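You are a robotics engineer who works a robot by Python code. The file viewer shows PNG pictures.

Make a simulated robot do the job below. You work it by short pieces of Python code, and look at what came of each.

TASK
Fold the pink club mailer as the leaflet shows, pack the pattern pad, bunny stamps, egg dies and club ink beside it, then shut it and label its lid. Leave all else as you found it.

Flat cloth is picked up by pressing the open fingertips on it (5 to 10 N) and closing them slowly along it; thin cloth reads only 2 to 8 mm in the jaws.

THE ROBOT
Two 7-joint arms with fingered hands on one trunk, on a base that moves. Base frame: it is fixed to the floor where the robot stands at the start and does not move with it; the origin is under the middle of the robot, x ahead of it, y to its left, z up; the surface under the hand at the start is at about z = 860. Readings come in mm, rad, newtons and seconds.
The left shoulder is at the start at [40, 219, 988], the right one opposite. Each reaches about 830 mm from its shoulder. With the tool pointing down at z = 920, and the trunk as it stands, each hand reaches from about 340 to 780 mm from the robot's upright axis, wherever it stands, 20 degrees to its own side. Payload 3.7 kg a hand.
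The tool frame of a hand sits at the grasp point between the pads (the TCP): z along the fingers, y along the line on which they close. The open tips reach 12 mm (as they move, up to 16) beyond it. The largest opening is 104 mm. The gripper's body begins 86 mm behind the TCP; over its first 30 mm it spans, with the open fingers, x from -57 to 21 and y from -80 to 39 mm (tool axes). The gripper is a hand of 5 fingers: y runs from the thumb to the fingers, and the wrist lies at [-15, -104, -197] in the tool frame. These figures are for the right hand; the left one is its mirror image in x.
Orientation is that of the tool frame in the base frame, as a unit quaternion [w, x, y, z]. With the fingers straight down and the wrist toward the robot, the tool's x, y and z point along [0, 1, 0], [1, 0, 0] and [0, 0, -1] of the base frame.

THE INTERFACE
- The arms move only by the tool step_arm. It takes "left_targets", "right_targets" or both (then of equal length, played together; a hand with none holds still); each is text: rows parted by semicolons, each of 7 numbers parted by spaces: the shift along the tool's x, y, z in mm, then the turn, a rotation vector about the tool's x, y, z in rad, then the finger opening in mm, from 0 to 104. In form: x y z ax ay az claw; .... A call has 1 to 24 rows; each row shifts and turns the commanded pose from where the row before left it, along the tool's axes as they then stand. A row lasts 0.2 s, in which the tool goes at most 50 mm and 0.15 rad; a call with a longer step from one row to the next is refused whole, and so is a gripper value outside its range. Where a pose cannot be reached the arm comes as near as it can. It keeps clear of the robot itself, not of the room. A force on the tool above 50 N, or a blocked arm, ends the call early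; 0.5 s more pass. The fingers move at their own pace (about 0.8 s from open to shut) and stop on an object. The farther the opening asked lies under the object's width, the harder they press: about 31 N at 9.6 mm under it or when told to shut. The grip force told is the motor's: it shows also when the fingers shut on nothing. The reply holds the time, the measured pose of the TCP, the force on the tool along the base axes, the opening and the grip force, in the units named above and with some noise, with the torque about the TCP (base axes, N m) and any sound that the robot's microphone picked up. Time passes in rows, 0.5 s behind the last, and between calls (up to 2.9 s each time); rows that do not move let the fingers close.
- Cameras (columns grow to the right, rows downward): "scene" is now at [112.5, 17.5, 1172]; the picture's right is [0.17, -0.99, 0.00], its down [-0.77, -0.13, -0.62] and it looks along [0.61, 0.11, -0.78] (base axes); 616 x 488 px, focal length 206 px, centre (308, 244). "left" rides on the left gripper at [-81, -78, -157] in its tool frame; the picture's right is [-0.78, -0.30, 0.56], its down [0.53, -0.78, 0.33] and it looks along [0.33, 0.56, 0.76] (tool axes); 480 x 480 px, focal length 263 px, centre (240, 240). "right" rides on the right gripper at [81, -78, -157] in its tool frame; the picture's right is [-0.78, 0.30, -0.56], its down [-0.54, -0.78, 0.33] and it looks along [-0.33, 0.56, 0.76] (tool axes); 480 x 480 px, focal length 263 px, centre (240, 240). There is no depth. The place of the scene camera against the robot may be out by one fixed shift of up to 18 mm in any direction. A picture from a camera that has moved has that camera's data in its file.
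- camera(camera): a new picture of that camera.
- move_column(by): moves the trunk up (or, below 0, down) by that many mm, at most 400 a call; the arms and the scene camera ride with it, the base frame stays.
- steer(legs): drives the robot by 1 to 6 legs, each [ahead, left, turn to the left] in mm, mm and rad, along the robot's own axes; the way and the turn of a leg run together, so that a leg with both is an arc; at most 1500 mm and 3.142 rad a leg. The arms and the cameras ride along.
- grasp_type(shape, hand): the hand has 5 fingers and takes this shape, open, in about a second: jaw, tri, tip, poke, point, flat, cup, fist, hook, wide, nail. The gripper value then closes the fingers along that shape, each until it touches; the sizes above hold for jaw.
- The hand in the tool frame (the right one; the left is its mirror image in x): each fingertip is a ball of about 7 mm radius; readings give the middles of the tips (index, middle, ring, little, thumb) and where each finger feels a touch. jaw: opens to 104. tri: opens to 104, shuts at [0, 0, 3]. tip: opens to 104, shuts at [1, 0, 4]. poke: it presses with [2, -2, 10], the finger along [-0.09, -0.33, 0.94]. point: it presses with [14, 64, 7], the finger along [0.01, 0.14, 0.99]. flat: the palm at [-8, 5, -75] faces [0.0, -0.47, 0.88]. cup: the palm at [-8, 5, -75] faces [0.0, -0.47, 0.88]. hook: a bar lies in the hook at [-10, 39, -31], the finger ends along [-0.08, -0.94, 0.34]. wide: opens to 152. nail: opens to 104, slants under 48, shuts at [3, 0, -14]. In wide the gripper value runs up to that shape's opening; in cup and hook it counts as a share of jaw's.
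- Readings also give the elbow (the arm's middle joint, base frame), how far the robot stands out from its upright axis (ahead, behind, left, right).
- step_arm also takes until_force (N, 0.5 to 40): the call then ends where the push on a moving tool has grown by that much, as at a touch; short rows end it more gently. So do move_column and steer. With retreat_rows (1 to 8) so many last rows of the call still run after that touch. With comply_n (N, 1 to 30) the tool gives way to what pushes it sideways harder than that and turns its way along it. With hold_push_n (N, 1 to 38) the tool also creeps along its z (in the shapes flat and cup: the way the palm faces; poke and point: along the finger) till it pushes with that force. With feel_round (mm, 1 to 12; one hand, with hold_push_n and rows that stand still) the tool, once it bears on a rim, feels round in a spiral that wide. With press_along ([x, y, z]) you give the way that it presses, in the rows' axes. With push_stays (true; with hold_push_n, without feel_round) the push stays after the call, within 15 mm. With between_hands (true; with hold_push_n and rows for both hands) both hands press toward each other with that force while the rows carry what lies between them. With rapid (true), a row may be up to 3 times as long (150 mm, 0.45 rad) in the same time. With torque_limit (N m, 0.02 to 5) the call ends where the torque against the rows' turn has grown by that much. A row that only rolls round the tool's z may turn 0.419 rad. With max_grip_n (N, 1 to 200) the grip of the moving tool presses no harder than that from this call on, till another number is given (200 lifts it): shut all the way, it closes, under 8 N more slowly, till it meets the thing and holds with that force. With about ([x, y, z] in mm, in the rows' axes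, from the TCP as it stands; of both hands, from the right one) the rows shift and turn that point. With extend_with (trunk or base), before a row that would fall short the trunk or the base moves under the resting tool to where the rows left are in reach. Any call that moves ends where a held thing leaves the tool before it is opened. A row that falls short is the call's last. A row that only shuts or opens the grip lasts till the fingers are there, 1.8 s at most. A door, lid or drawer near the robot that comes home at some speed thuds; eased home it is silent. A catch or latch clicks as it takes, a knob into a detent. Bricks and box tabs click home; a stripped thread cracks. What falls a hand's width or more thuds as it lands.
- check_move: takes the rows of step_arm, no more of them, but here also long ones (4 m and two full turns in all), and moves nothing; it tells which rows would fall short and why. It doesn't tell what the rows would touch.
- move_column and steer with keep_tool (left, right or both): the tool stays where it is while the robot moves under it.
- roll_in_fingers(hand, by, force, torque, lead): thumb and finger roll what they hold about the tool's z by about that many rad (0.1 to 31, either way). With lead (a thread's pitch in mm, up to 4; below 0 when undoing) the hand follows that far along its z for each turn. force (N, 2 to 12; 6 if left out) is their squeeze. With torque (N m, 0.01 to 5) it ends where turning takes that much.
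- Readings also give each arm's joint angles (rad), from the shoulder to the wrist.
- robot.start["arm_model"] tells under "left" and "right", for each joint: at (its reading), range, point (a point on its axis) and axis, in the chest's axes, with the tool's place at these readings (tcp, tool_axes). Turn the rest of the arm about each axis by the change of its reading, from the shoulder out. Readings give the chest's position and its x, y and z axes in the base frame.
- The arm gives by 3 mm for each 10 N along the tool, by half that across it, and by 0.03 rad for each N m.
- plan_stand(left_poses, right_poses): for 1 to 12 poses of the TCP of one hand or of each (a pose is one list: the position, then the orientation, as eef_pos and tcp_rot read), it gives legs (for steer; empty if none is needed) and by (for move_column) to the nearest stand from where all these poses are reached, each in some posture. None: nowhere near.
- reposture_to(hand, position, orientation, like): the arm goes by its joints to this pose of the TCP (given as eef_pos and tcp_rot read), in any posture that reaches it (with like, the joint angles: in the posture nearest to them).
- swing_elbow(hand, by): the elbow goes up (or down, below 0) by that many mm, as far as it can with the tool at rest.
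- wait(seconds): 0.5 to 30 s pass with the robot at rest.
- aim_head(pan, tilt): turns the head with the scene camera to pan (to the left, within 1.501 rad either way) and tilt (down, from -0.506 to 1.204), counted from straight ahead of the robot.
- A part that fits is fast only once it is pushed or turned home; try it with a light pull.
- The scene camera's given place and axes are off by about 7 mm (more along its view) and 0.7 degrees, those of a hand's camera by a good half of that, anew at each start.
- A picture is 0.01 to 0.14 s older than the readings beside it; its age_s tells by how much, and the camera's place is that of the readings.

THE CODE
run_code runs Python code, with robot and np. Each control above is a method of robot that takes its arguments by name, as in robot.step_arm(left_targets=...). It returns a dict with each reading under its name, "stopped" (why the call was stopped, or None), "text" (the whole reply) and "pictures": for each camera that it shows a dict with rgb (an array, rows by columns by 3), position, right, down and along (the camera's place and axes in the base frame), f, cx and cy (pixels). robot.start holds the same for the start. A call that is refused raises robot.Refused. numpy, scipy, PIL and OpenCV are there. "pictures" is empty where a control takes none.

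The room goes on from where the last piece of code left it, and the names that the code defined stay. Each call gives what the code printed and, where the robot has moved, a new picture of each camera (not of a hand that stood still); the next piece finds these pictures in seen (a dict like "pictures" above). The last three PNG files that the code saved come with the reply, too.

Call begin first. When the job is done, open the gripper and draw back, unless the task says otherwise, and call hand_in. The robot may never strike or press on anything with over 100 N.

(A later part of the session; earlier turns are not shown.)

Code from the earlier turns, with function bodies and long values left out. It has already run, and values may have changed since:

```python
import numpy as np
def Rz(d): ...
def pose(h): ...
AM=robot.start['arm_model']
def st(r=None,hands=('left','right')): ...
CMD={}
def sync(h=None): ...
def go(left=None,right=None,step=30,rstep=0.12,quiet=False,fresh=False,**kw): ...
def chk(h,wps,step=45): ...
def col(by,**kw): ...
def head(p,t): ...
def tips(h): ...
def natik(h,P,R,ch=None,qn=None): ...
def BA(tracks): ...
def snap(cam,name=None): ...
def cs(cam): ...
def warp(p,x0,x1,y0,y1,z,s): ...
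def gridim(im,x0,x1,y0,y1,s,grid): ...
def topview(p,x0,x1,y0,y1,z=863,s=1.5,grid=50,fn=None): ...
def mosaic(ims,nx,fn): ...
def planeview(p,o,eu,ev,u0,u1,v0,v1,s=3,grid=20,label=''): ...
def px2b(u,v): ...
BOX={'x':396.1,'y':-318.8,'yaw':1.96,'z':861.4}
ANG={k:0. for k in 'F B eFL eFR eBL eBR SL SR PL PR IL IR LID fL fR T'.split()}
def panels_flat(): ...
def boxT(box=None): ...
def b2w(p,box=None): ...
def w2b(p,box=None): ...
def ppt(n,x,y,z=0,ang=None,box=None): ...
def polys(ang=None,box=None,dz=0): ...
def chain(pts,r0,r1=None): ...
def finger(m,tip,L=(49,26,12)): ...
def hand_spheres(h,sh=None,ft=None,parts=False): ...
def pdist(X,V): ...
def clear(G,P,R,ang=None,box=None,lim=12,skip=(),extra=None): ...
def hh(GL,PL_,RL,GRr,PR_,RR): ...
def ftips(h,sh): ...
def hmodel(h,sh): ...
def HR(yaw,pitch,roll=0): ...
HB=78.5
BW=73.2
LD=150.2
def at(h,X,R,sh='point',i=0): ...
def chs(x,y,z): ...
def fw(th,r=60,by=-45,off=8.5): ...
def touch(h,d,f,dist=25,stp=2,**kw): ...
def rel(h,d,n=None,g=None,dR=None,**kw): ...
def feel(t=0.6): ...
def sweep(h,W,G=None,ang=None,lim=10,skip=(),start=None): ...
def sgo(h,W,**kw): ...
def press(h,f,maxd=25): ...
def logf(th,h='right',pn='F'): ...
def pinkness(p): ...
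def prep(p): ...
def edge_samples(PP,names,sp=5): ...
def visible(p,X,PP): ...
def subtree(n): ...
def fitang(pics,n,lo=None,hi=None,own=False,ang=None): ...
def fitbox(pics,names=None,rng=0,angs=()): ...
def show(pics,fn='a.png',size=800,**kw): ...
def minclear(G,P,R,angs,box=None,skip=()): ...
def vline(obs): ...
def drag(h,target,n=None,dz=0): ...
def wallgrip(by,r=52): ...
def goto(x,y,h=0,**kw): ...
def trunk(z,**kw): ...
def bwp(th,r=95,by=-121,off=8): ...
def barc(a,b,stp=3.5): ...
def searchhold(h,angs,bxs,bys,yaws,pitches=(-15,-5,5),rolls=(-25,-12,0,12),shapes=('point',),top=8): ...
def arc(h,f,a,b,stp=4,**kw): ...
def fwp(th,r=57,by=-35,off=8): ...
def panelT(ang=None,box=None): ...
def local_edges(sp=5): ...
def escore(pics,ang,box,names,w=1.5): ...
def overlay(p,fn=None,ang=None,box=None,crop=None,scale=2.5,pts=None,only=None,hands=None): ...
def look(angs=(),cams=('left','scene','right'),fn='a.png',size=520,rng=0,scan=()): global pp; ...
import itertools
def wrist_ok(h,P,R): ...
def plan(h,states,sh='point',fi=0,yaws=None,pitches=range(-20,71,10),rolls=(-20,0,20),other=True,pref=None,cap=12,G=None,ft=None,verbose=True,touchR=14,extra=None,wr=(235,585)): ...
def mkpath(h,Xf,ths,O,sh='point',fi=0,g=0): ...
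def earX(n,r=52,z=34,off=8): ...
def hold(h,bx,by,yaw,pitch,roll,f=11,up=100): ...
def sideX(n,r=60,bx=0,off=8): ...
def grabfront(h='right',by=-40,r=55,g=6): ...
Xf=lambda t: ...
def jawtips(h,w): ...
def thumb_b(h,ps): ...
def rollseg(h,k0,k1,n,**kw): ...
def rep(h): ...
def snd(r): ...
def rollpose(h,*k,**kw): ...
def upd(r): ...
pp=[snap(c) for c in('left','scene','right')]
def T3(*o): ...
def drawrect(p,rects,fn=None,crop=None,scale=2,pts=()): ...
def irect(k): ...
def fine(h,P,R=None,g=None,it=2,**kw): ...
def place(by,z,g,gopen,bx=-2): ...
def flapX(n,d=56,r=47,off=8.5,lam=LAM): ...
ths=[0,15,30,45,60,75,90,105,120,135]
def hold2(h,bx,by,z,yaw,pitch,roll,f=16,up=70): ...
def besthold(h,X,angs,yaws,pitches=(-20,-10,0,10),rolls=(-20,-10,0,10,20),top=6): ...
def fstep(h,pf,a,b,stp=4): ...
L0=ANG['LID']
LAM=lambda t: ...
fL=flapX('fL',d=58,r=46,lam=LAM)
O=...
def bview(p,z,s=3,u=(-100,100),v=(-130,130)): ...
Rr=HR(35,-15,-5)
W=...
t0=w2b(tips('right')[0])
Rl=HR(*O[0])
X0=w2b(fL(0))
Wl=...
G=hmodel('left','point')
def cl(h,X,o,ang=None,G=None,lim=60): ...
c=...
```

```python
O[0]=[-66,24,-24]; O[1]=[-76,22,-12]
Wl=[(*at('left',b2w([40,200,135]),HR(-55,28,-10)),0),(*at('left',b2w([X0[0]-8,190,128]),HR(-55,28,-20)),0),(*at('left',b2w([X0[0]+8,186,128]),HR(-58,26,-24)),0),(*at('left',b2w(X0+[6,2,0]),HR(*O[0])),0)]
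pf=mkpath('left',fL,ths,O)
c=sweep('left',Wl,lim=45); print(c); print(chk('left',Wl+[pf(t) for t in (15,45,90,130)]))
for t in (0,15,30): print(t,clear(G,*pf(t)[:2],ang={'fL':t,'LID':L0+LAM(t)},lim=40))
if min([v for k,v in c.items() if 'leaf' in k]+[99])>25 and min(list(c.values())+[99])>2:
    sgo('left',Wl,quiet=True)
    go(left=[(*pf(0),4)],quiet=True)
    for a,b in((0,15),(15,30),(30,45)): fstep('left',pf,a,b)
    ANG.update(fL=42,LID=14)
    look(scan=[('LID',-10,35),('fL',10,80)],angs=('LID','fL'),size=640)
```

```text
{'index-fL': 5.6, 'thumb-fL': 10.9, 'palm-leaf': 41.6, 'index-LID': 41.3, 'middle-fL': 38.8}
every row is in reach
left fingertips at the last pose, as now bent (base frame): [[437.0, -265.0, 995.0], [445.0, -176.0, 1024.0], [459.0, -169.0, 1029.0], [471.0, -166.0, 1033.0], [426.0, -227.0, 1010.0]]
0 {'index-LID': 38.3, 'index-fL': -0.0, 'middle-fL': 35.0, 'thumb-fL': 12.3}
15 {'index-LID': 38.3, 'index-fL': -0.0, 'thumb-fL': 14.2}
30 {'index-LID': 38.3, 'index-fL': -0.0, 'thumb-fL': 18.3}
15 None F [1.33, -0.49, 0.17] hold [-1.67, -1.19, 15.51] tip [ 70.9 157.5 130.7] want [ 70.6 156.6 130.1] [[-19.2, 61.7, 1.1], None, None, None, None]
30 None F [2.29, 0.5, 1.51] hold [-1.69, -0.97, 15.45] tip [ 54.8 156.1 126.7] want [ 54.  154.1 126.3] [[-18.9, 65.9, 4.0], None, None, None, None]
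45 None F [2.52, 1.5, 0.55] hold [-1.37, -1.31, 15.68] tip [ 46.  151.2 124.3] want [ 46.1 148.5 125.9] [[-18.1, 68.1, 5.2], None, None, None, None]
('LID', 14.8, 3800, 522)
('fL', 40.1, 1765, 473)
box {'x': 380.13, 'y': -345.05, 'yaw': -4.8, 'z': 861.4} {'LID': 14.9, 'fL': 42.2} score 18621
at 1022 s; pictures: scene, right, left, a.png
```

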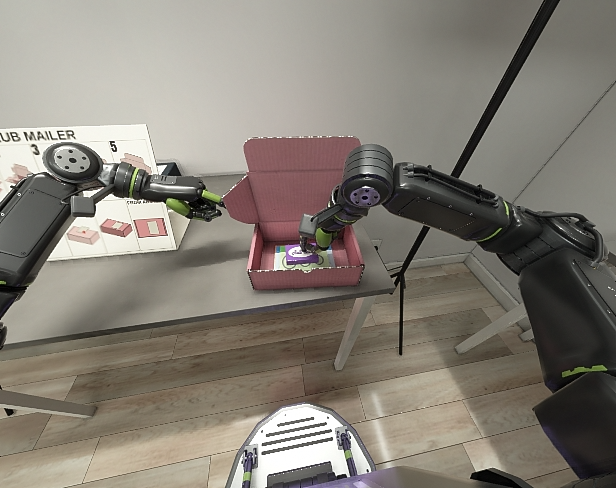

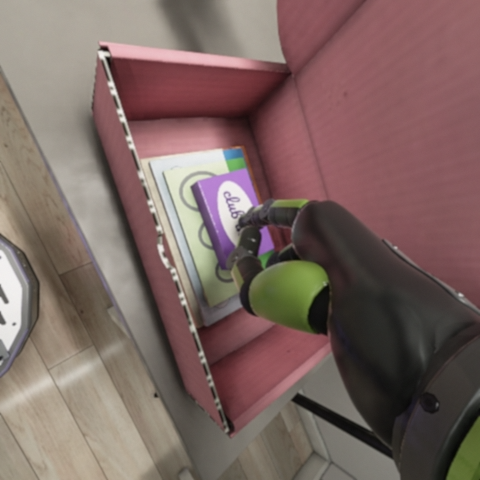

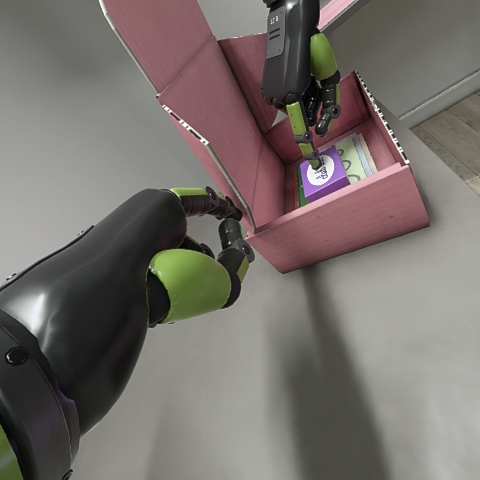

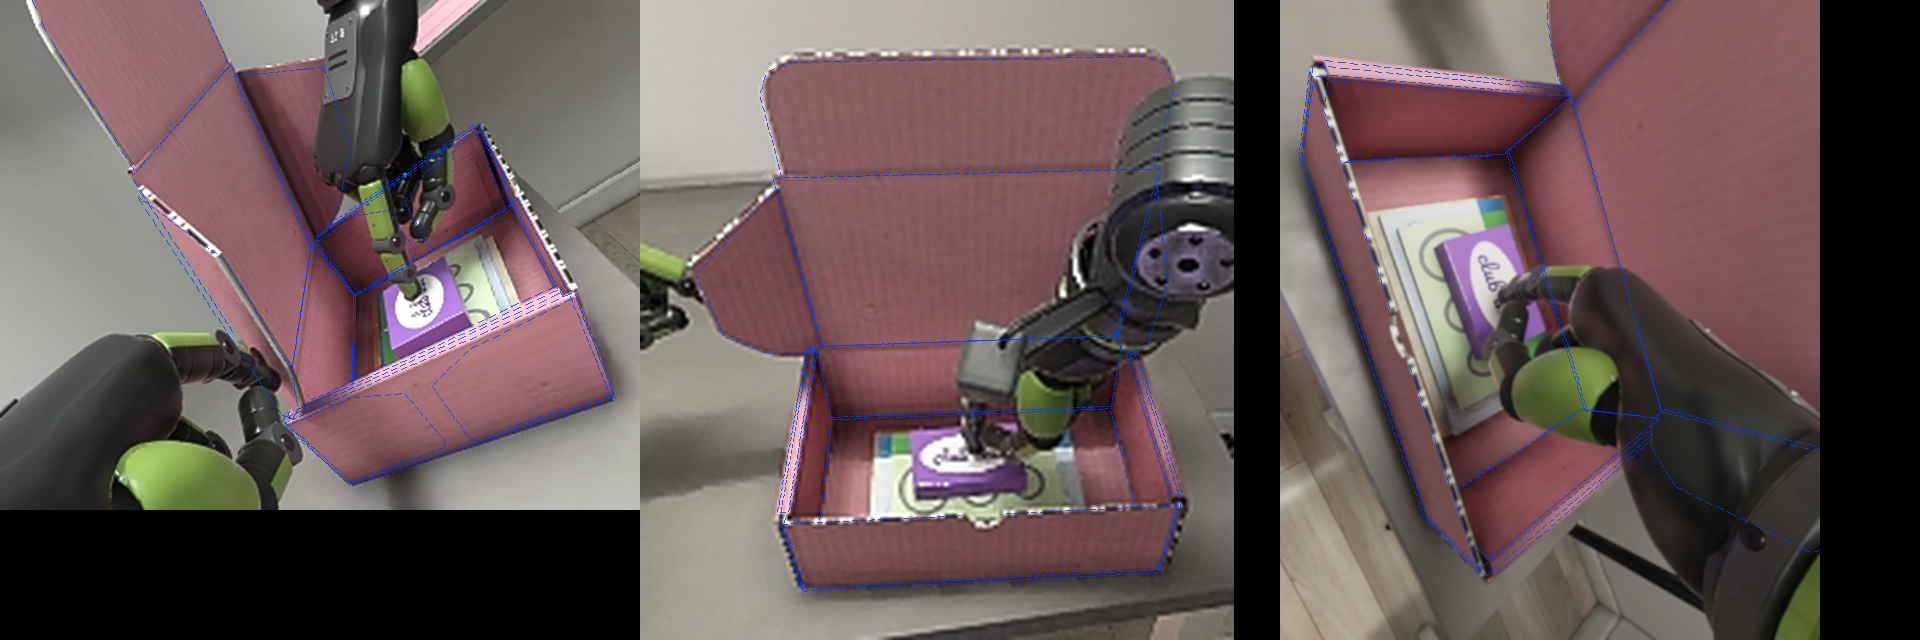

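```python
ok=True
for a,b in((45,60),(60,72),(72,84),(84,98),(98,114),(114,130)):
    r=fstep('left',pf,a,b)
    if np.linalg.norm(r['left_mean force'])>6.5: ok=False; break
ANG.update(fL=b+3,LID=2)
look(scan=[('LID',-15,25),('fL',b-25,b+25)],angs=('LID','fL'),size=640,fn='b.png')
if ok:
    for a,b in((130,100),(100,72)): r=fstep('left',pf,a,b)
    ANG.update(fL=95)
    look(scan=[('LID',-15,25),('fL',70,115),('fR',70,115)],angs=('LID','fL','fR'),size=640)
```

```text
60 None F [1.64, 2.69, -0.73] hold [-0.87, -0.61, 14.73] tip [ 43.2 143.4 128.6] want [ 43.8 140.4 129.4] [[-19.2, 66.9, 5.0], None, None, None, None]
  ! left off by [-0.1  2.3 -2. ] 0.008
72 None F [1.46, 2.66, -1.29] hold [-1.18, -0.92, 15.3] tip [ 41.2 135.3 128.9] want [ 41.4 132.3 131.5] [[-18.7, 68.4, 5.2], None, None, None, None]
84 None F [0.41, 2.6, -0.64] hold [-0.21, -0.29, 14.94] tip [ 39.1 126.  132.1] want [ 39.3 123.3 132.7] [[-18.1, 69.1, 4.5], None, None, None, None]
98 None F [-0.06, 2.72, -0.85] hold [-0.96, -0.49, 15.16] tip [ 40.5 113.1 131.4] want [ 38.6 112.  133.7] [[-19.1, 68.0, 4.3], None, None, None, None]
114 None F [0.33, 3.24, -0.25] hold [0.28, -0.16, 14.65] tip [ 42.9 100.3 132.8] want [ 41.1  99.1 134.5] [[-10.5, 68.9, 5.1], None, None, None, None]
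130 None F [-1.06, 3.68, 0.33] hold [0.14, -0.07, 14.84] tip [ 47.2  88.8 134.1] want [ 47.2  86.9 134.8] [[-11.6, 69.1, 4.9], None, None, None, None]
('LID', 2.6, 3655, 746)
('fL', 136.0, 1500, 550)
box {'x': 379.91, 'y': -344.68, 'yaw': -5.19, 'z': 861.4} {'LID': 2.6, 'fL': 137.8} score 19428
100 None F [0.14, 0.21, -0.17] hold [-0.15, -0.22, 15.1] tip [ 38.9 114.1 133. ] want [ 38.7 110.4 133.8] [[-18.3, 67.5, 6.2], None, None, None, None]
72 None F [0.08, 0.24, 0.08] hold [0.53, 0.85, 14.45] tip [ 40.  133.2 131.2] want [ 41.4 132.3 131.5] None
('LID', 4.6, 3756, 570)
('fL', 115.0, 993, 562)
('fR', 79.3, 536, 214)
box {'x': 379.0, 'y': -345.46, 'yaw': -4.91, 'z': 861.4} {'LID': 4.2, 'fL': 119.8, 'fR': 77.2} score 20601
at 1037 s; pictures: scene, right, left, b.png, a.png
```

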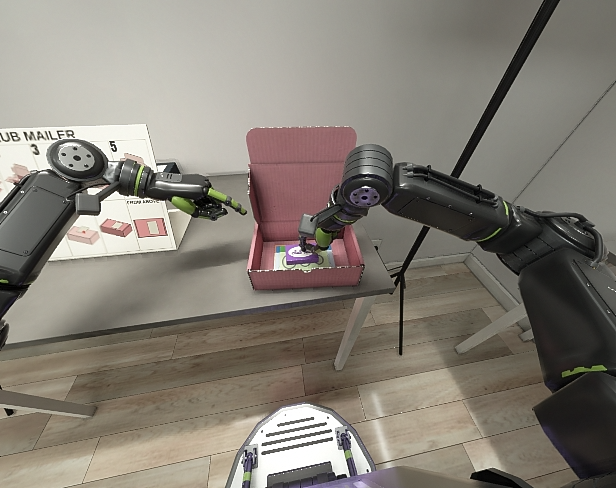

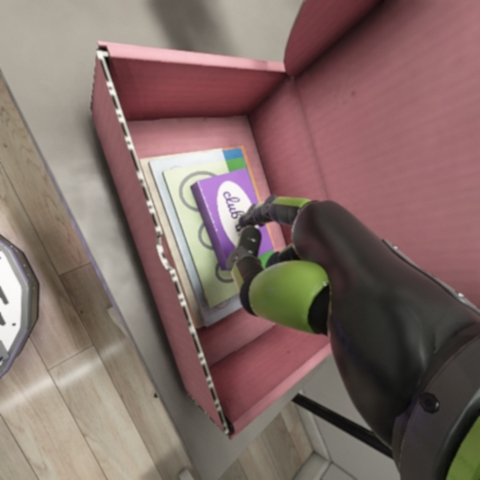

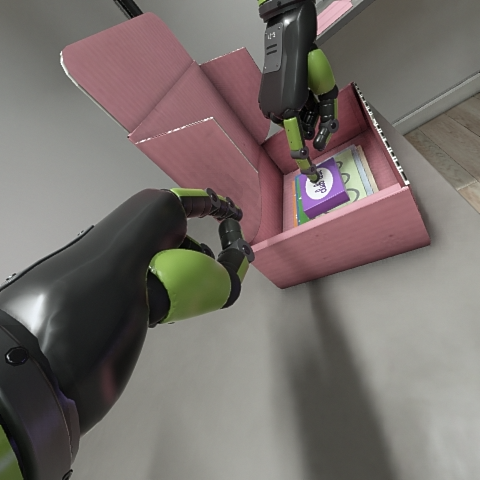

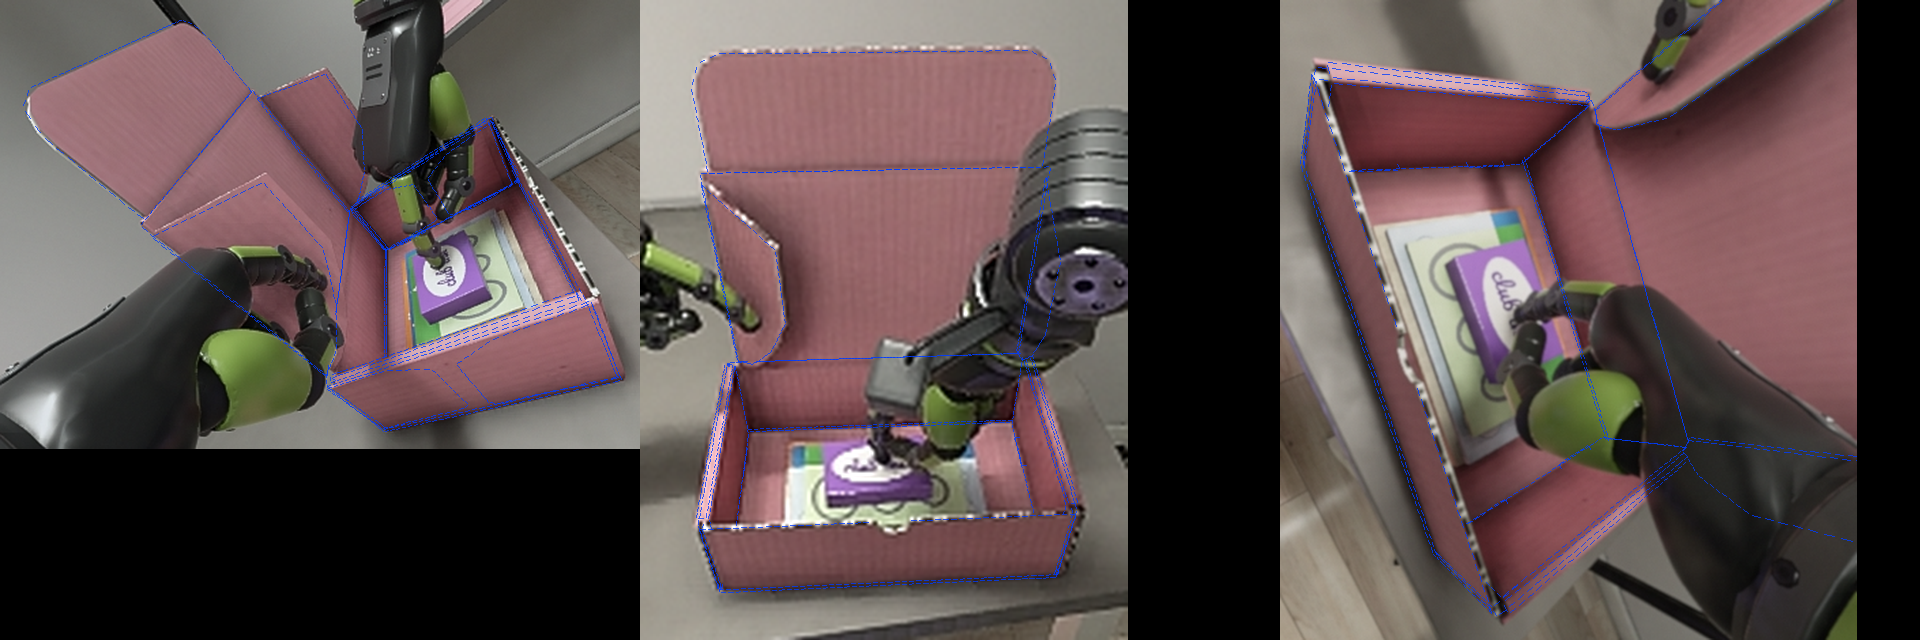

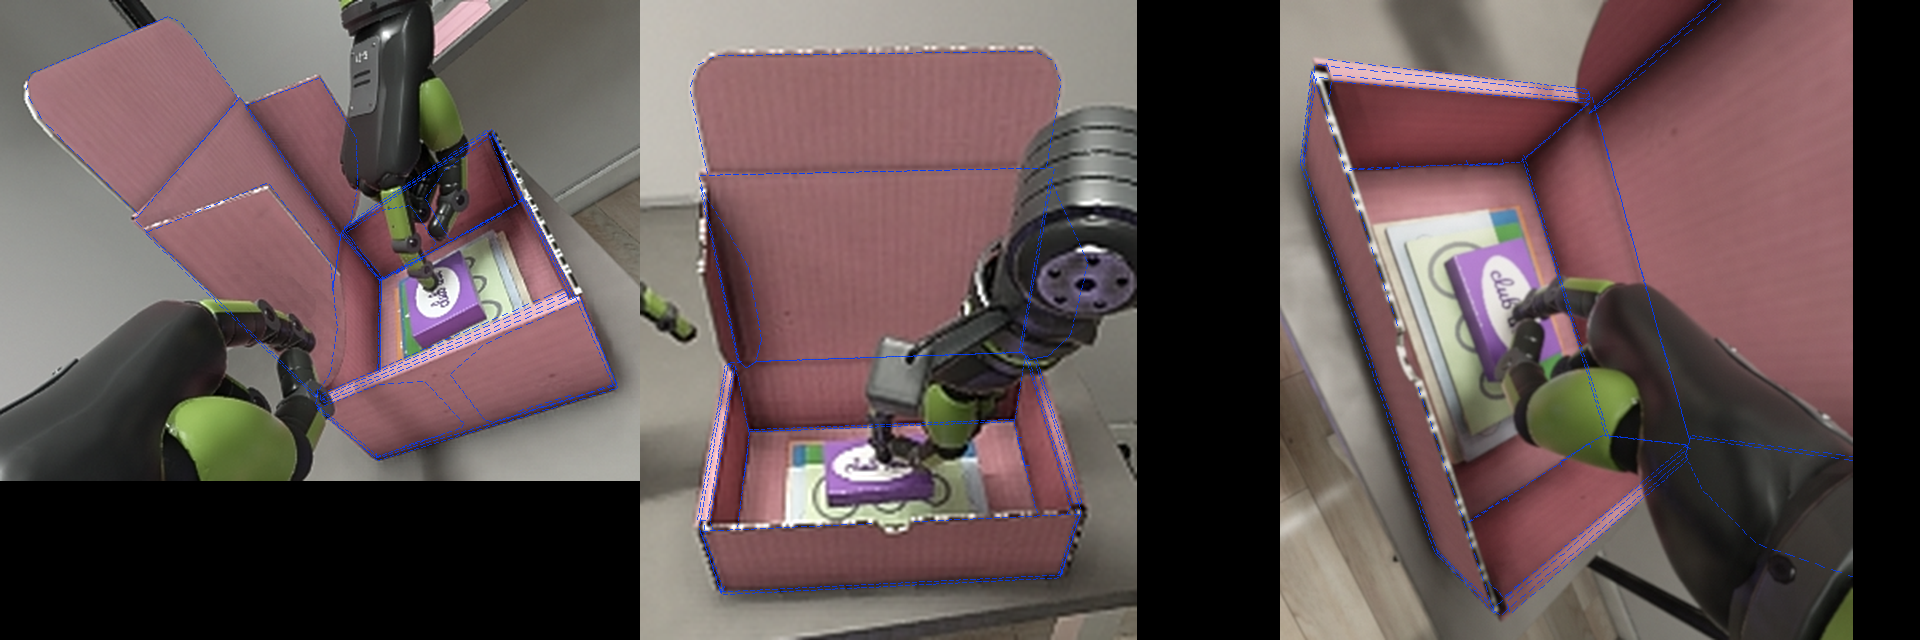

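```python
ANG.update(fL=97,fR=92)
P,R=CMD['right']
Wr=[(P+[0,0,14],R,0,7),(P+[0,0,30],R,0,3),(*at('right',b2w([-15,-5,135]),HR(35,-5,0)),0),(*at('right',b2w([-90,-150,170]),HR(30,10,0)),0)]
print(sweep('right',Wr[1:],lim=15)); go(right=Wr,quiet=True)
Wl=[(*at('left',b2w([10,170,140]),HR(-65,20,0)),0),(*at('left',b2w([-80,170,170]),HR(-35,10,0)),0)]
print(sweep('left',Wl,lim=15)); sgo('left',Wl,quiet=True)
goto(-85,-320,0); head(-0.05,0.7)
look(angs=('LID',),size=640)
def flapang(n,p,lo=70,hi=125):
    ths_=np.arange(lo,hi,1.); sc=[escore([p],{n:t},None,[n]) for t in ths_]; i=int(np.argmax(sc)); return float(ths_[i]),round(sc[i])
for n in('fL','fR'): print(n,[flapang(n,p) for p in pp])
overlay(pp[1],'b.png',crop=(220,120,400,330),scale=5)
```

```text
{}
{}
base [-88.0, -323.9, -0.0] None
box {'x': 378.01, 'y': -346.17, 'yaw': -4.99, 'z': 861.4} {'LID': 4.2} score 24173
fL [(94.0, 716), (93.0, 582), (89.0, 715)]
fR [(91.0, 900), (91.0, 490), (70.0, 878)]
at 1046 s; pictures: scene, right, left, a.png, b.png
```

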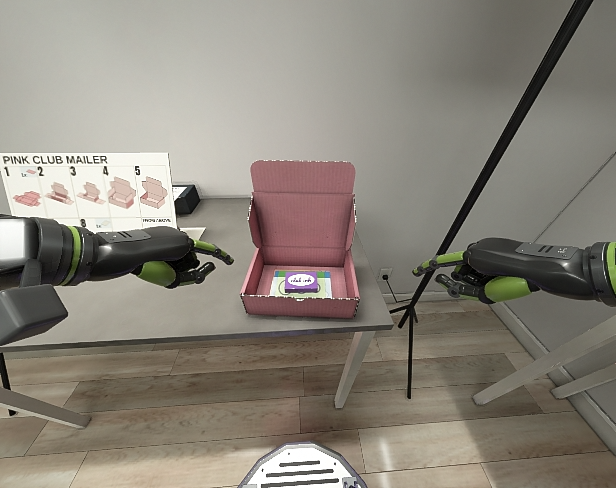

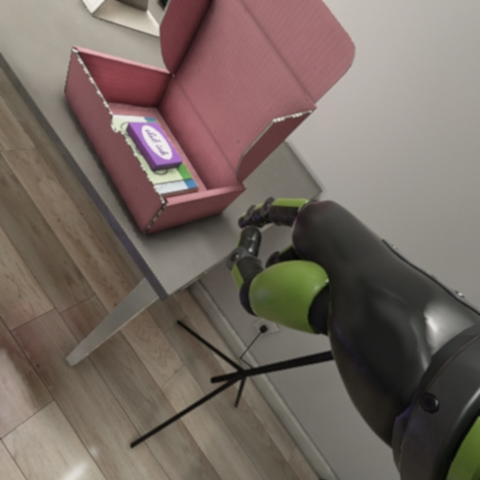

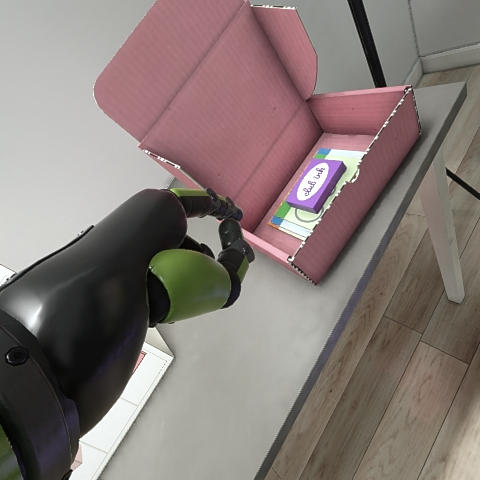

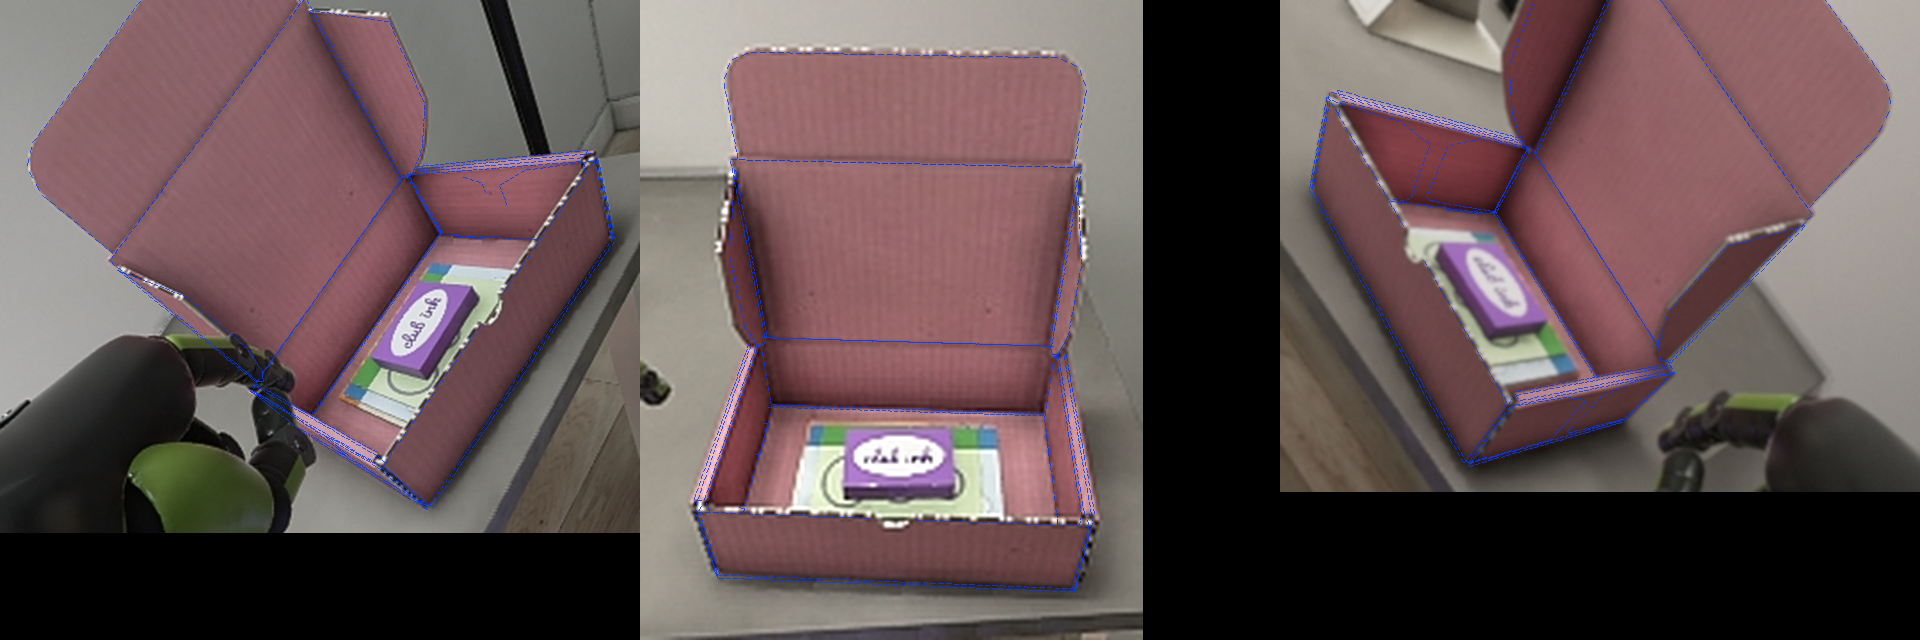

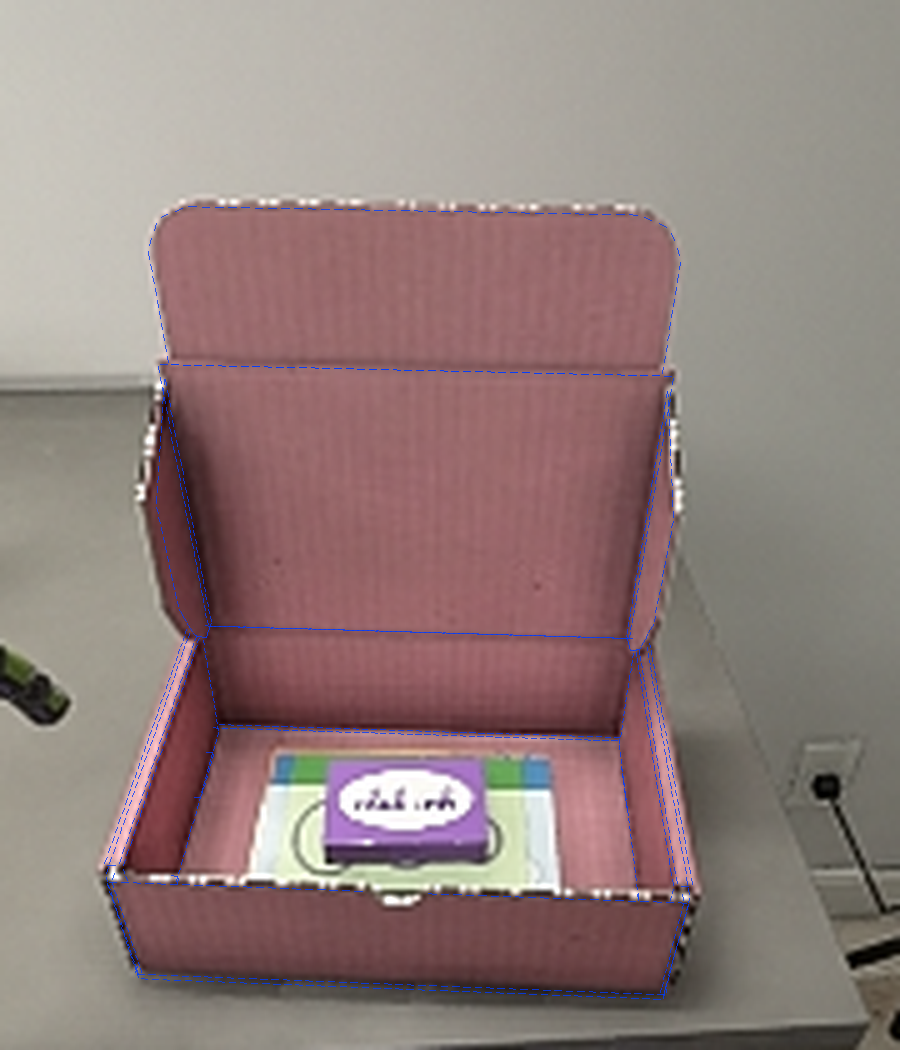

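```python
ANG.update(fL=93,fR=91); L0=ANG['LID']
col(120); head(-0.05,0.8)
T0=HB+BW+LD
def tuckX(th,lam,r=54,by=0,off=8.5): return ppt('T',T0+r,by,-off,{'T':th,'LID':lam})
XB=ppt('LID',HB+BW+128,0,8.5)
print(np.round(w2b(XB),1))
Ob=plan('right',[(XB,{'T':t},['LID']) for t in(0,85)],yaws=range(-10,51,10),pitches=range(40,81,10),rolls=(-20,0,20),other=False,pref=(20,60,0),cap=15)
tt=[0,15,30,45,60,75,90,100]
Ot=plan('left',[(tuckX(t,L0),{'T':t},['T']) for t in tt],yaws=range(-50,11,10),pitches=range(-20,41,10),rolls=(-10,0,10),other=False,pref=(-20,5,0))
GL=hmodel('left','point'); GRr=hmodel('right','point')
pb=at('right',XB,HR(*Ob[0]))
for t,o in zip(tt,Ot):
    pl_=at('left',tuckX(t,L0),HR(*o)); print(t,hh(GL,*pl_,GRr,*pb),natik('left',*pl_)[1:])
print(natik('right',*pb))
```

```text
chest [-86.4, -324.2, 1210.0] None
[ 70.1  -0.  200.9]
0 [-10.  70. -20.] clear 15.3 T:index wrist 376
1 [-10.  80. -20.] clear 12.6 F:wrist wrist 403
0 [-20. -10.   0.] clear 11.1 T:index wrist 461
1 [-20.   0.   0.] clear 12.5 T:index wrist 405
2 [-20.   0.   0.] clear 16.4 T:index wrist 392
3 [-20.   0.   0.] clear 20.1 T:index wrist 379
4 [-20.   0.   0.] clear 23.3 T:index wrist 367
5 [-20.   0.   0.] clear 25.6 T:index wrist 357
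6 [-20.   0.   0.] clear 26.7 T:index wrist 350
7 [-20.   0.   0.] clear 26.7 T:index wrist 348
0 63.2 (0.0, 0.0, 0.59)
15 59.6 (0.0, 0.0, 0.62)
30 54.4 (0.0, 0.0, 0.62)
45 45.9 (0.0, 0.0, 0.57)
60 34.9 (0.0, 0.0, 0.52)
75 22.9 (0.0, 0.0, 0.48)
90 10.0 (0.0, 0.0, 0.45)
100 0.7 (0.0, 0.0, 0.45)
(array([ 0.459,  0.357, -1.152,  1.945, -1.223, -1.265,  1.066]), 0.0, 0.0, 0.57)
at 1049 s; pictures: scene, right, left
```

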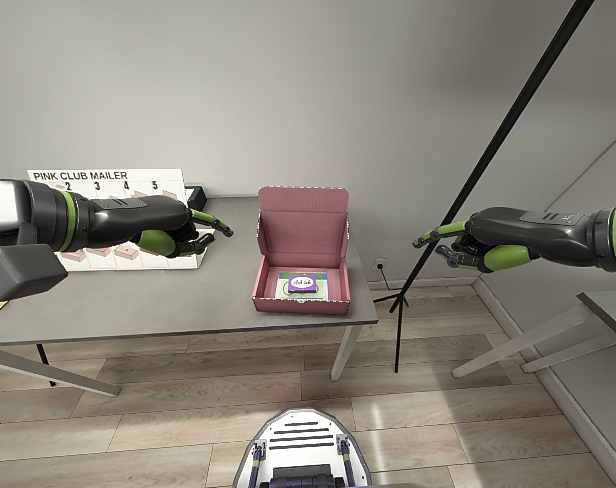

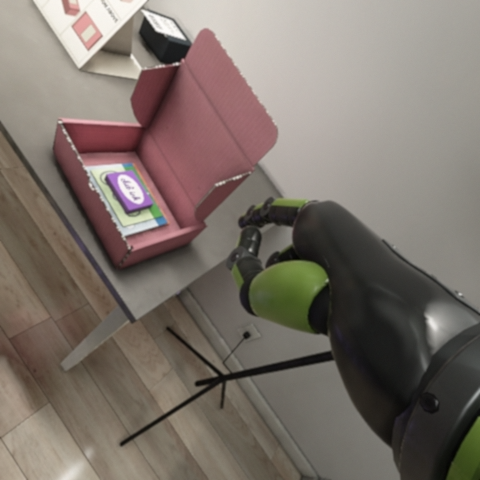

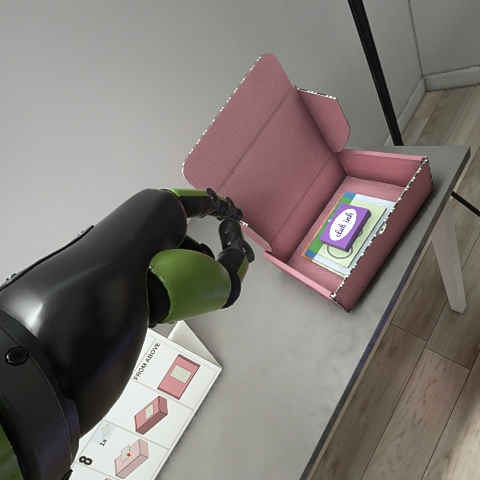

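```python
XB=ppt('LID',HB+BW+124,0,8.5)
for o in((15,70,0),(20,65,0),(20,65,-15),(25,70,15)):
    pb=at('right',XB,HR(*o)); print(o,[clear(GRr,*pb,ang={'T':t},lim=15) for t in(75,85)],natik('right',*pb)[1:],[hh(GL,*at('left',tuckX(t,L0),HR(-20,0,0)),GRr,*pb) for t in(75,85)])
ob=(20,66,-5); Rb=HR(*ob)
sync()
Wr=[(*at('right',b2w([-60,-100,230]),HR(28,45,0)),0),(*at('right',b2w([0,-25,205]),Rb),0),(*at('right',XB+Rz(BOX['yaw'])@[-10,0,0],Rb),0)]
print(chk('right',Wr),sweep('right',Wr,lim=20))
X0=w2b(tuckX(0,L0)); print(X0)
Rl=HR(-20,-10,0)
Wl=[(*at('left',b2w([-20,60,325]),HR(-25,0,0)),0),(*at('left',b2w([X0[0]+7,0,318]),Rl),0),(*at('left',b2w(X0+[7,0,0]),Rl),0)]
print(chk('left',Wl),sweep('left',Wl,lim=20))
```

```text
(15, 70, 0) [{'index-LID': -0.0, 'palm-fR': 14.5}, {'index-LID': -0.0, 'index-T': 14.2, 'palm-fR': 14.5}] (0.0, 0.0, 0.56) [30.5, 23.0]
(20, 65, 0) [{'index-LID': -0.0, 'little-fR': 7.7, 'palm-fR': 4.5}, {'index-LID': -0.0, 'index-T': 10.9, 'little-fR': 7.7, 'palm-fR': 4.5}] (0.0, 0.0, 0.49) [29.0, 22.1]
(20, 65, -15) [{'index-LID': 0.0, 'little-fR': 8.6, 'palm-fR': 8.6}, {'index-LID': 0.0, 'index-T': 10.5, 'middle-T': 12.6, 'ring-T': 8.6, 'little-T': 6.8, 'little-fR': 8.6, 'palm-T': 10.3, 'palm-fR': 8.6}] (0.0, 0.0, 0.47) [27.6, 20.6]
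(25, 70, 15) [{'index-LID': -0.0, 'little-fR': 4.8, 'palm-fR': 1.0, 'wrist-F': 9.9, 'wrist-eFR': 12.4, 'wrist-SR': 9.1, 'wrist-PR': 9.8, 'wrist-IR': 9.8}, {'index-LID': -0.0, 'index-T': 14.9, 'little-fR': 4.8, 'palm-fR': 1.0, 'wrist-F': 9.9, 'wrist-eFR': 12.4, 'wrist-SR': 9.1, 'wrist-PR': 9.8, 'wrist-IR': 9.8}] (0.0, 0.0, 0.47) [34.7, 28.0]
right hand would fall short: row 1, 2, 3 (row 1: joint 4 at its end (1 is at the shoulder); short by 147.0 mm and 0.611 rad; another posture of the arm reaches the last pose; with extend_with the robot looks for a place from which the rows are in reach)
right fingertips at the last pose, as now bent (base frame): [[438.0, -352.0, 1057.0], [372.0, -405.0, 1020.0], [371.0, -421.0, 1021.0], [372.0, -434.0, 1023.0], [403.0, -363.0, 1040.0]] {'little-fR': 12.0, 'index-LID': 10.4, 'palm-fR': 12.2}
[ 85.1    -0.    277.471]
every row is in reach
left fingertips at the last pose, as now bent (base frame): [[469.0, -354.0, 1138.0], [421.0, -311.0, 1206.0], [425.0, -297.0, 1213.0], [430.0, -286.0, 1217.0], [442.0, -349.0, 1170.0]] {'index-T': 6.4, 'thumb-T': 12.0}
at 1049 s; pictures: scene
```

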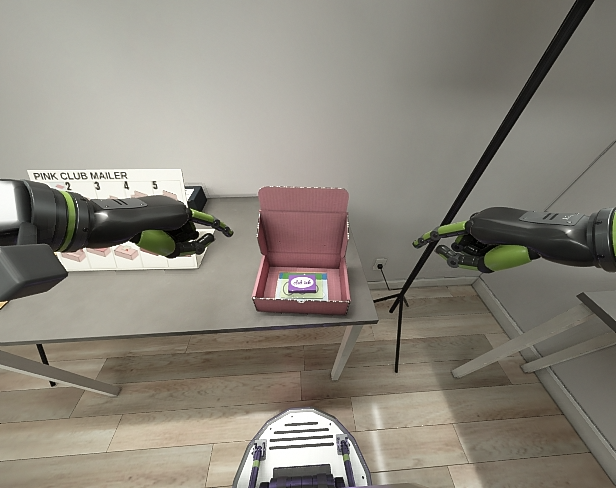

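```python
goto(-170,-324,0); look(angs=('LID',)); L0=ANG['LID']
XB=ppt('LID',HB+BW+124,0,8.5); Rb=HR(12,70,0)
Wr=[(*at('right',b2w([-60,-90,235]),HR(22,35,0)),0),(*at('right',b2w([-10,-20,205]),HR(14,62,0)),0),(*at('right',XB+Rz(BOX['yaw'])@[-8,0,0],Rb),0)]
t=chk('right',Wr); c=sweep('right',Wr,lim=20); print(t,c)
X0=w2b(tuckX(0,L0))
Wl=[(*at('left',b2w([-20,60,325]),HR(-25,0,0)),0),(*at('left',b2w([X0[0]+7,0,320]),Rl),0),(*at('left',b2w(X0+[7,0,0]),Rl),0)]
t2=chk('left',Wl); c2=sweep('left',Wl,lim=20); print(t2,c2)
if t.startswith('every') and t2.startswith('every') and min(list(c.values())+list(c2.values()))>4:
    sync(); go(right=Wr,quiet=True); go(left=Wl,quiet=True)
    fine('right',at('right',XB+Rz(BOX['yaw'])@[-1,0,0],Rb)[0])
    look(angs=('LID',),size=640); st()
    print(np.round(w2b(tips('right')[0]),1),np.round(w2b(XB),1),np.round(w2b(tips('left')[0]),1))
```

```text
base [-172.0, -322.7, 0.002] None
box {'x': 376.92, 'y': -347.28, 'yaw': -5.04, 'z': 861.4} {'LID': 3.5} score 18030
right hand would fall short: row 1, 2, 3 (row 1: joint 4 at its end (1 is at the shoulder); short by 182.0 mm and 0.454 rad; another posture of the arm reaches the last pose; with extend_with the robot looks for a place from which the rows are in reach)
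right fingertips at the last pose, as now bent (base frame): [[443.0, -353.0, 1055.0], [372.0, -392.0, 1009.0], [369.0, -407.0, 1009.0], [368.0, -421.0, 1010.0], [407.0, -356.0, 1035.0]] {'index-LID': 8.3}
every row is in reach
left fingertips at the last pose, as now bent (base frame): [[471.0, -355.0, 1138.0], [423.0, -312.0, 1206.0], [427.0, -297.0, 1213.0], [432.0, -286.0, 1217.0], [444.0, -349.0, 1170.0]] {'index-T': 6.4, 'thumb-T': 12.0}
at 1051 s; pictures: scene, right, left, a.png
```

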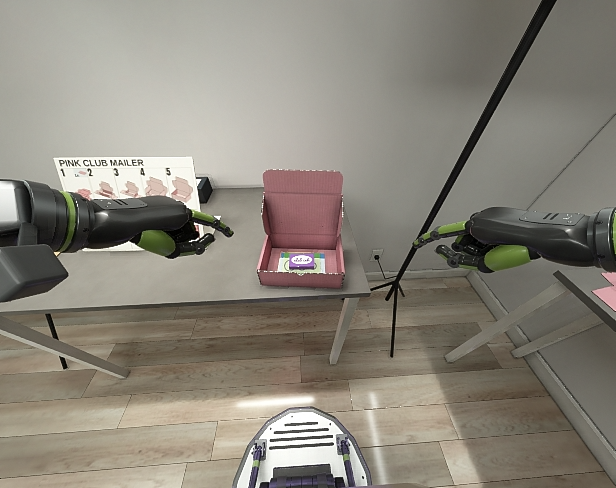

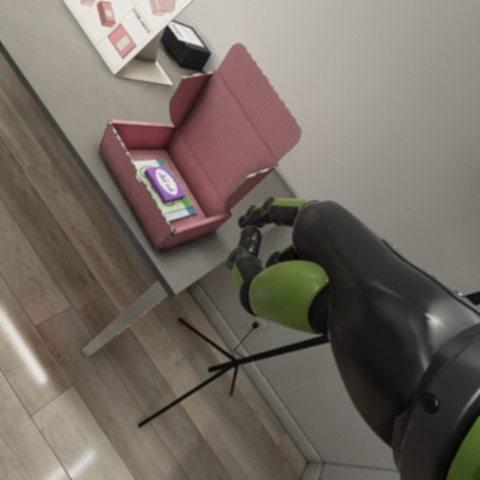

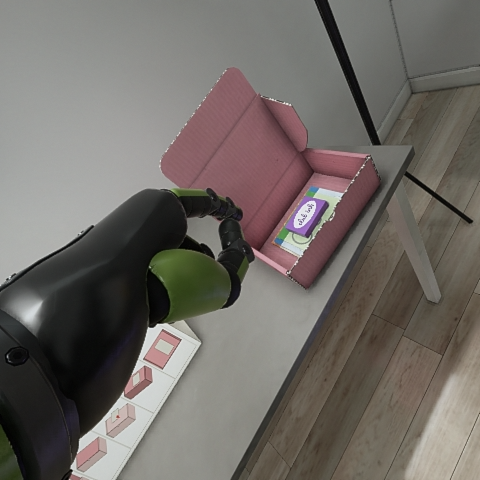

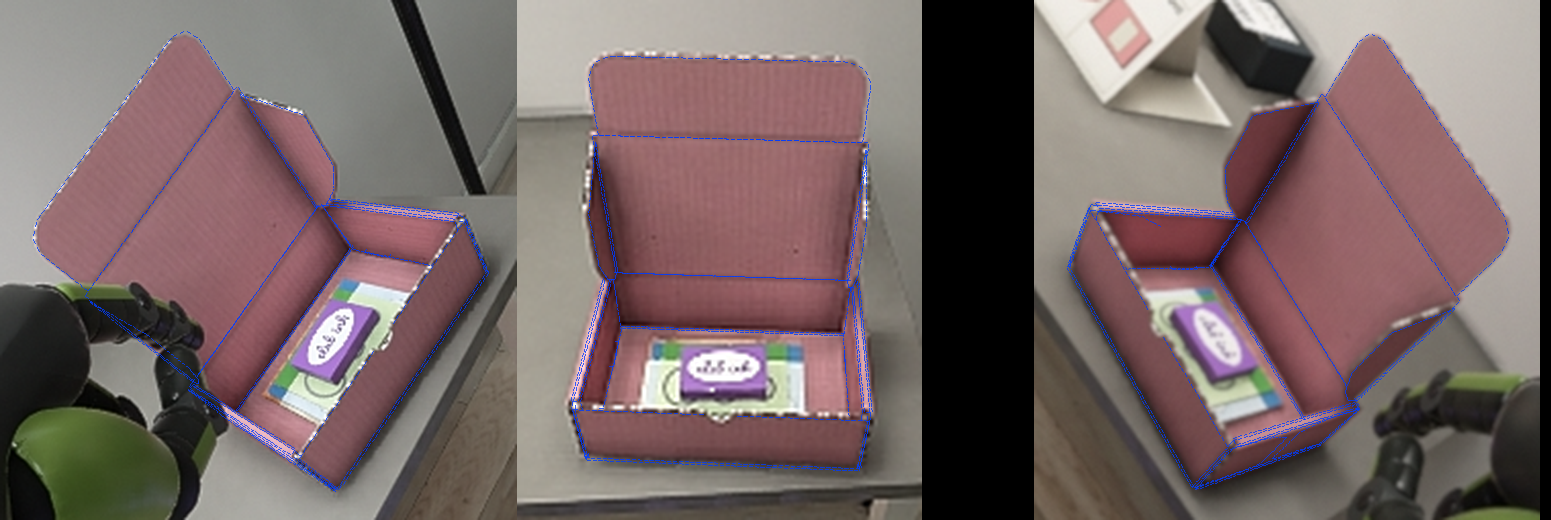

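```python
st()
print(np.round(AM['right']['range'],2))
for w in Wr: print(np.round(w[0]),natik('right',w[0],w[1]),wrist_ok('right',w[0],w[1]))
print(wrist_ok('right',*pose('right')),natik('right',*pose('right')))
W2=[(*at('right',b2w([-60,-110,235]),HR(28,12,0)),0),(*at('right',b2w([-20,-40,200]),HR(20,20,0)),0),(*at('right',b2w([10,-10,190]),HR(14,45,0)),0),Wr[-1]]
print(chk('right',W2),sweep('right',W2,lim=20))
```

```text
t 1050.8 stopped: None
  left [185.9, -173.1, 1142.1] z [ 0.15 -0.1  -0.98] y [ 0.81 -0.56  0.18] F [0.4, 0.0, 0.3] w 0.0 g 0.0 point
     q [1.278, 1.08, -0.707, 2.477, 1.405, -1.44, 0.721] elb [29.8, 170.8, 1174.1]
  right [143.5, -579.7, 1141.7] z [ 0.15  0.09 -0.99] y [0.85 0.5  0.17] F [0.2, -0.7, 0.2] w 96.0 g 0.0 point
     q [1.264, 1.765, -0.761, 2.508, 1.773, -1.031, 0.339] elb [-171.4, -858.7, 1237.1]
[[-1.15  2.97]
 [-0.4   2.57]
 [-2.57  2.57]
 [ 0.03  2.51]
 [-2.86  2.86]
 [-2.01  2.01]
 [-3.    3.  ]]
[ 267. -464. 1060.] (array([ 1.506,  1.192, -1.73 ,  2.493,  0.132, -0.917,  1.468]), 5.0, 0.015, 0.02) 227.39029194643732
[ 340. -387. 1010.] (array([ 0.082,  0.281, -0.539,  2.098, -0.736, -0.495,  0.919]), 0.0, 0.0, 0.42) 339.21893735641265
[ 422. -371.  999.] (array([ 0.69 ,  0.505, -1.213,  1.695, -1.168, -0.909,  1.864]), 0.0, 0.0, 0.82) 433.77745102726396
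232.0148611603171 (array([ 1.499,  1.709, -0.965,  2.493,  1.756, -1.104,  0.352]), 1.2, 0.007, 0.02)
every row is in reach
right fingertips at the last pose, as now bent (base frame): [[443.0, -353.0, 1055.0], [372.0, -392.0, 1009.0], [369.0, -407.0, 1009.0], [368.0, -421.0, 1010.0], [407.0, -356.0, 1035.0]] {'index-LID': 8.3}
at 1051 s; pictures: scene
```

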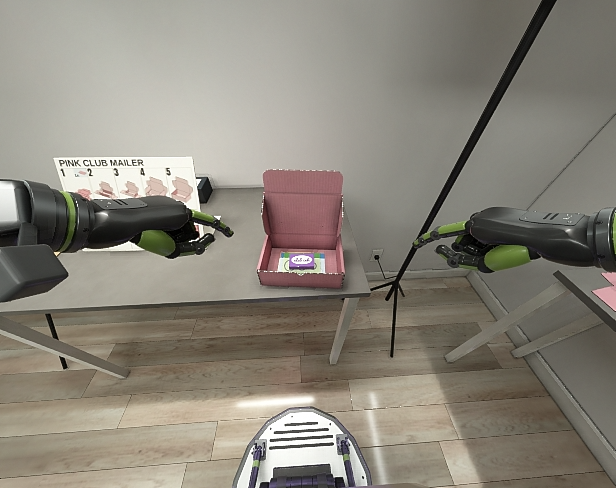

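```python
sync(); go(right=W2[:2],quiet=True); st(hands=['right'])
print(chk('right',W2[2:]))
if np.linalg.norm(pose('right')[0]-W2[1][0])<6:
    go(right=W2[2:],quiet=True); go(left=Wl,quiet=True)
    look(angs=('LID',),size=640); st(); L0=ANG['LID']; XB=ppt('LID',HB+BW+124,0,8.5)
    print(np.round(w2b(tips('right')[0]),1),np.round(w2b(XB),1),np.round(w2b(tips('left')[0]),1))
```

```text
! right off by [ 2.5 -0.4 -3. ] 0.005
t 1054.0 stopped: None
  right [305.0, -419.2, 1036.5] z [ 0.32  0.11 -0.94] y [0.88 0.32 0.34] F [-0.2, -0.6, -0.3] w 96.0 g 0.1 point
     q [1.045, 0.812, -1.065, 2.293, 0.541, -1.311, 0.988] elb [74.5, -758.5, 1103.9]
  * right joints allow a turn about the tool's z of [1.745, -4.014]
every row is in reach
right fingertips at the last pose, as now bent (base frame): [[440.0, -352.0, 1058.0], [370.0, -392.0, 1013.0], [366.0, -407.0, 1012.0], [365.0, -420.0, 1013.0], [404.0, -356.0, 1038.0]]
  ! right off by [ 2.   1.1 -2.7] 0.005
box {'x': 377.08, 'y': -346.34, 'yaw': -5.32, 'z': 861.4} {'LID': 3.6} score 13352
t 1059.8 stopped: None
  left [417.7, -320.2, 1149.9] z [-0.16  0.06 -0.98] y [ 0.92 -0.34 -0.17] F [0.3, -0.2, 0.7] w 0.0 g 0.1 point
     q [1.651, 0.15, -1.14, 1.119, 1.182, -1.602, 0.545] elb [181.8, -75.1, 1246.7]
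  right [424.3, -372.8, 996.4] z [ 0.92  0.19 -0.35] y [0.34 0.07 0.94] F [0.2, 0.2, 0.7] w 96.0 g 0.1 point
     q [0.613, 0.489, -1.115, 1.716, -1.199, -0.848, 1.82] elb [44.3, -678.0, 979.6]
  * left joints allow a turn about the tool's z of [1.047, -1.222]
[ 65.8  -1.8 193.5] [ 71.5   0.  197. ] [ 94.2   0.5 277.2]
at 1060 s; pictures: scene, right, left, a.png
```

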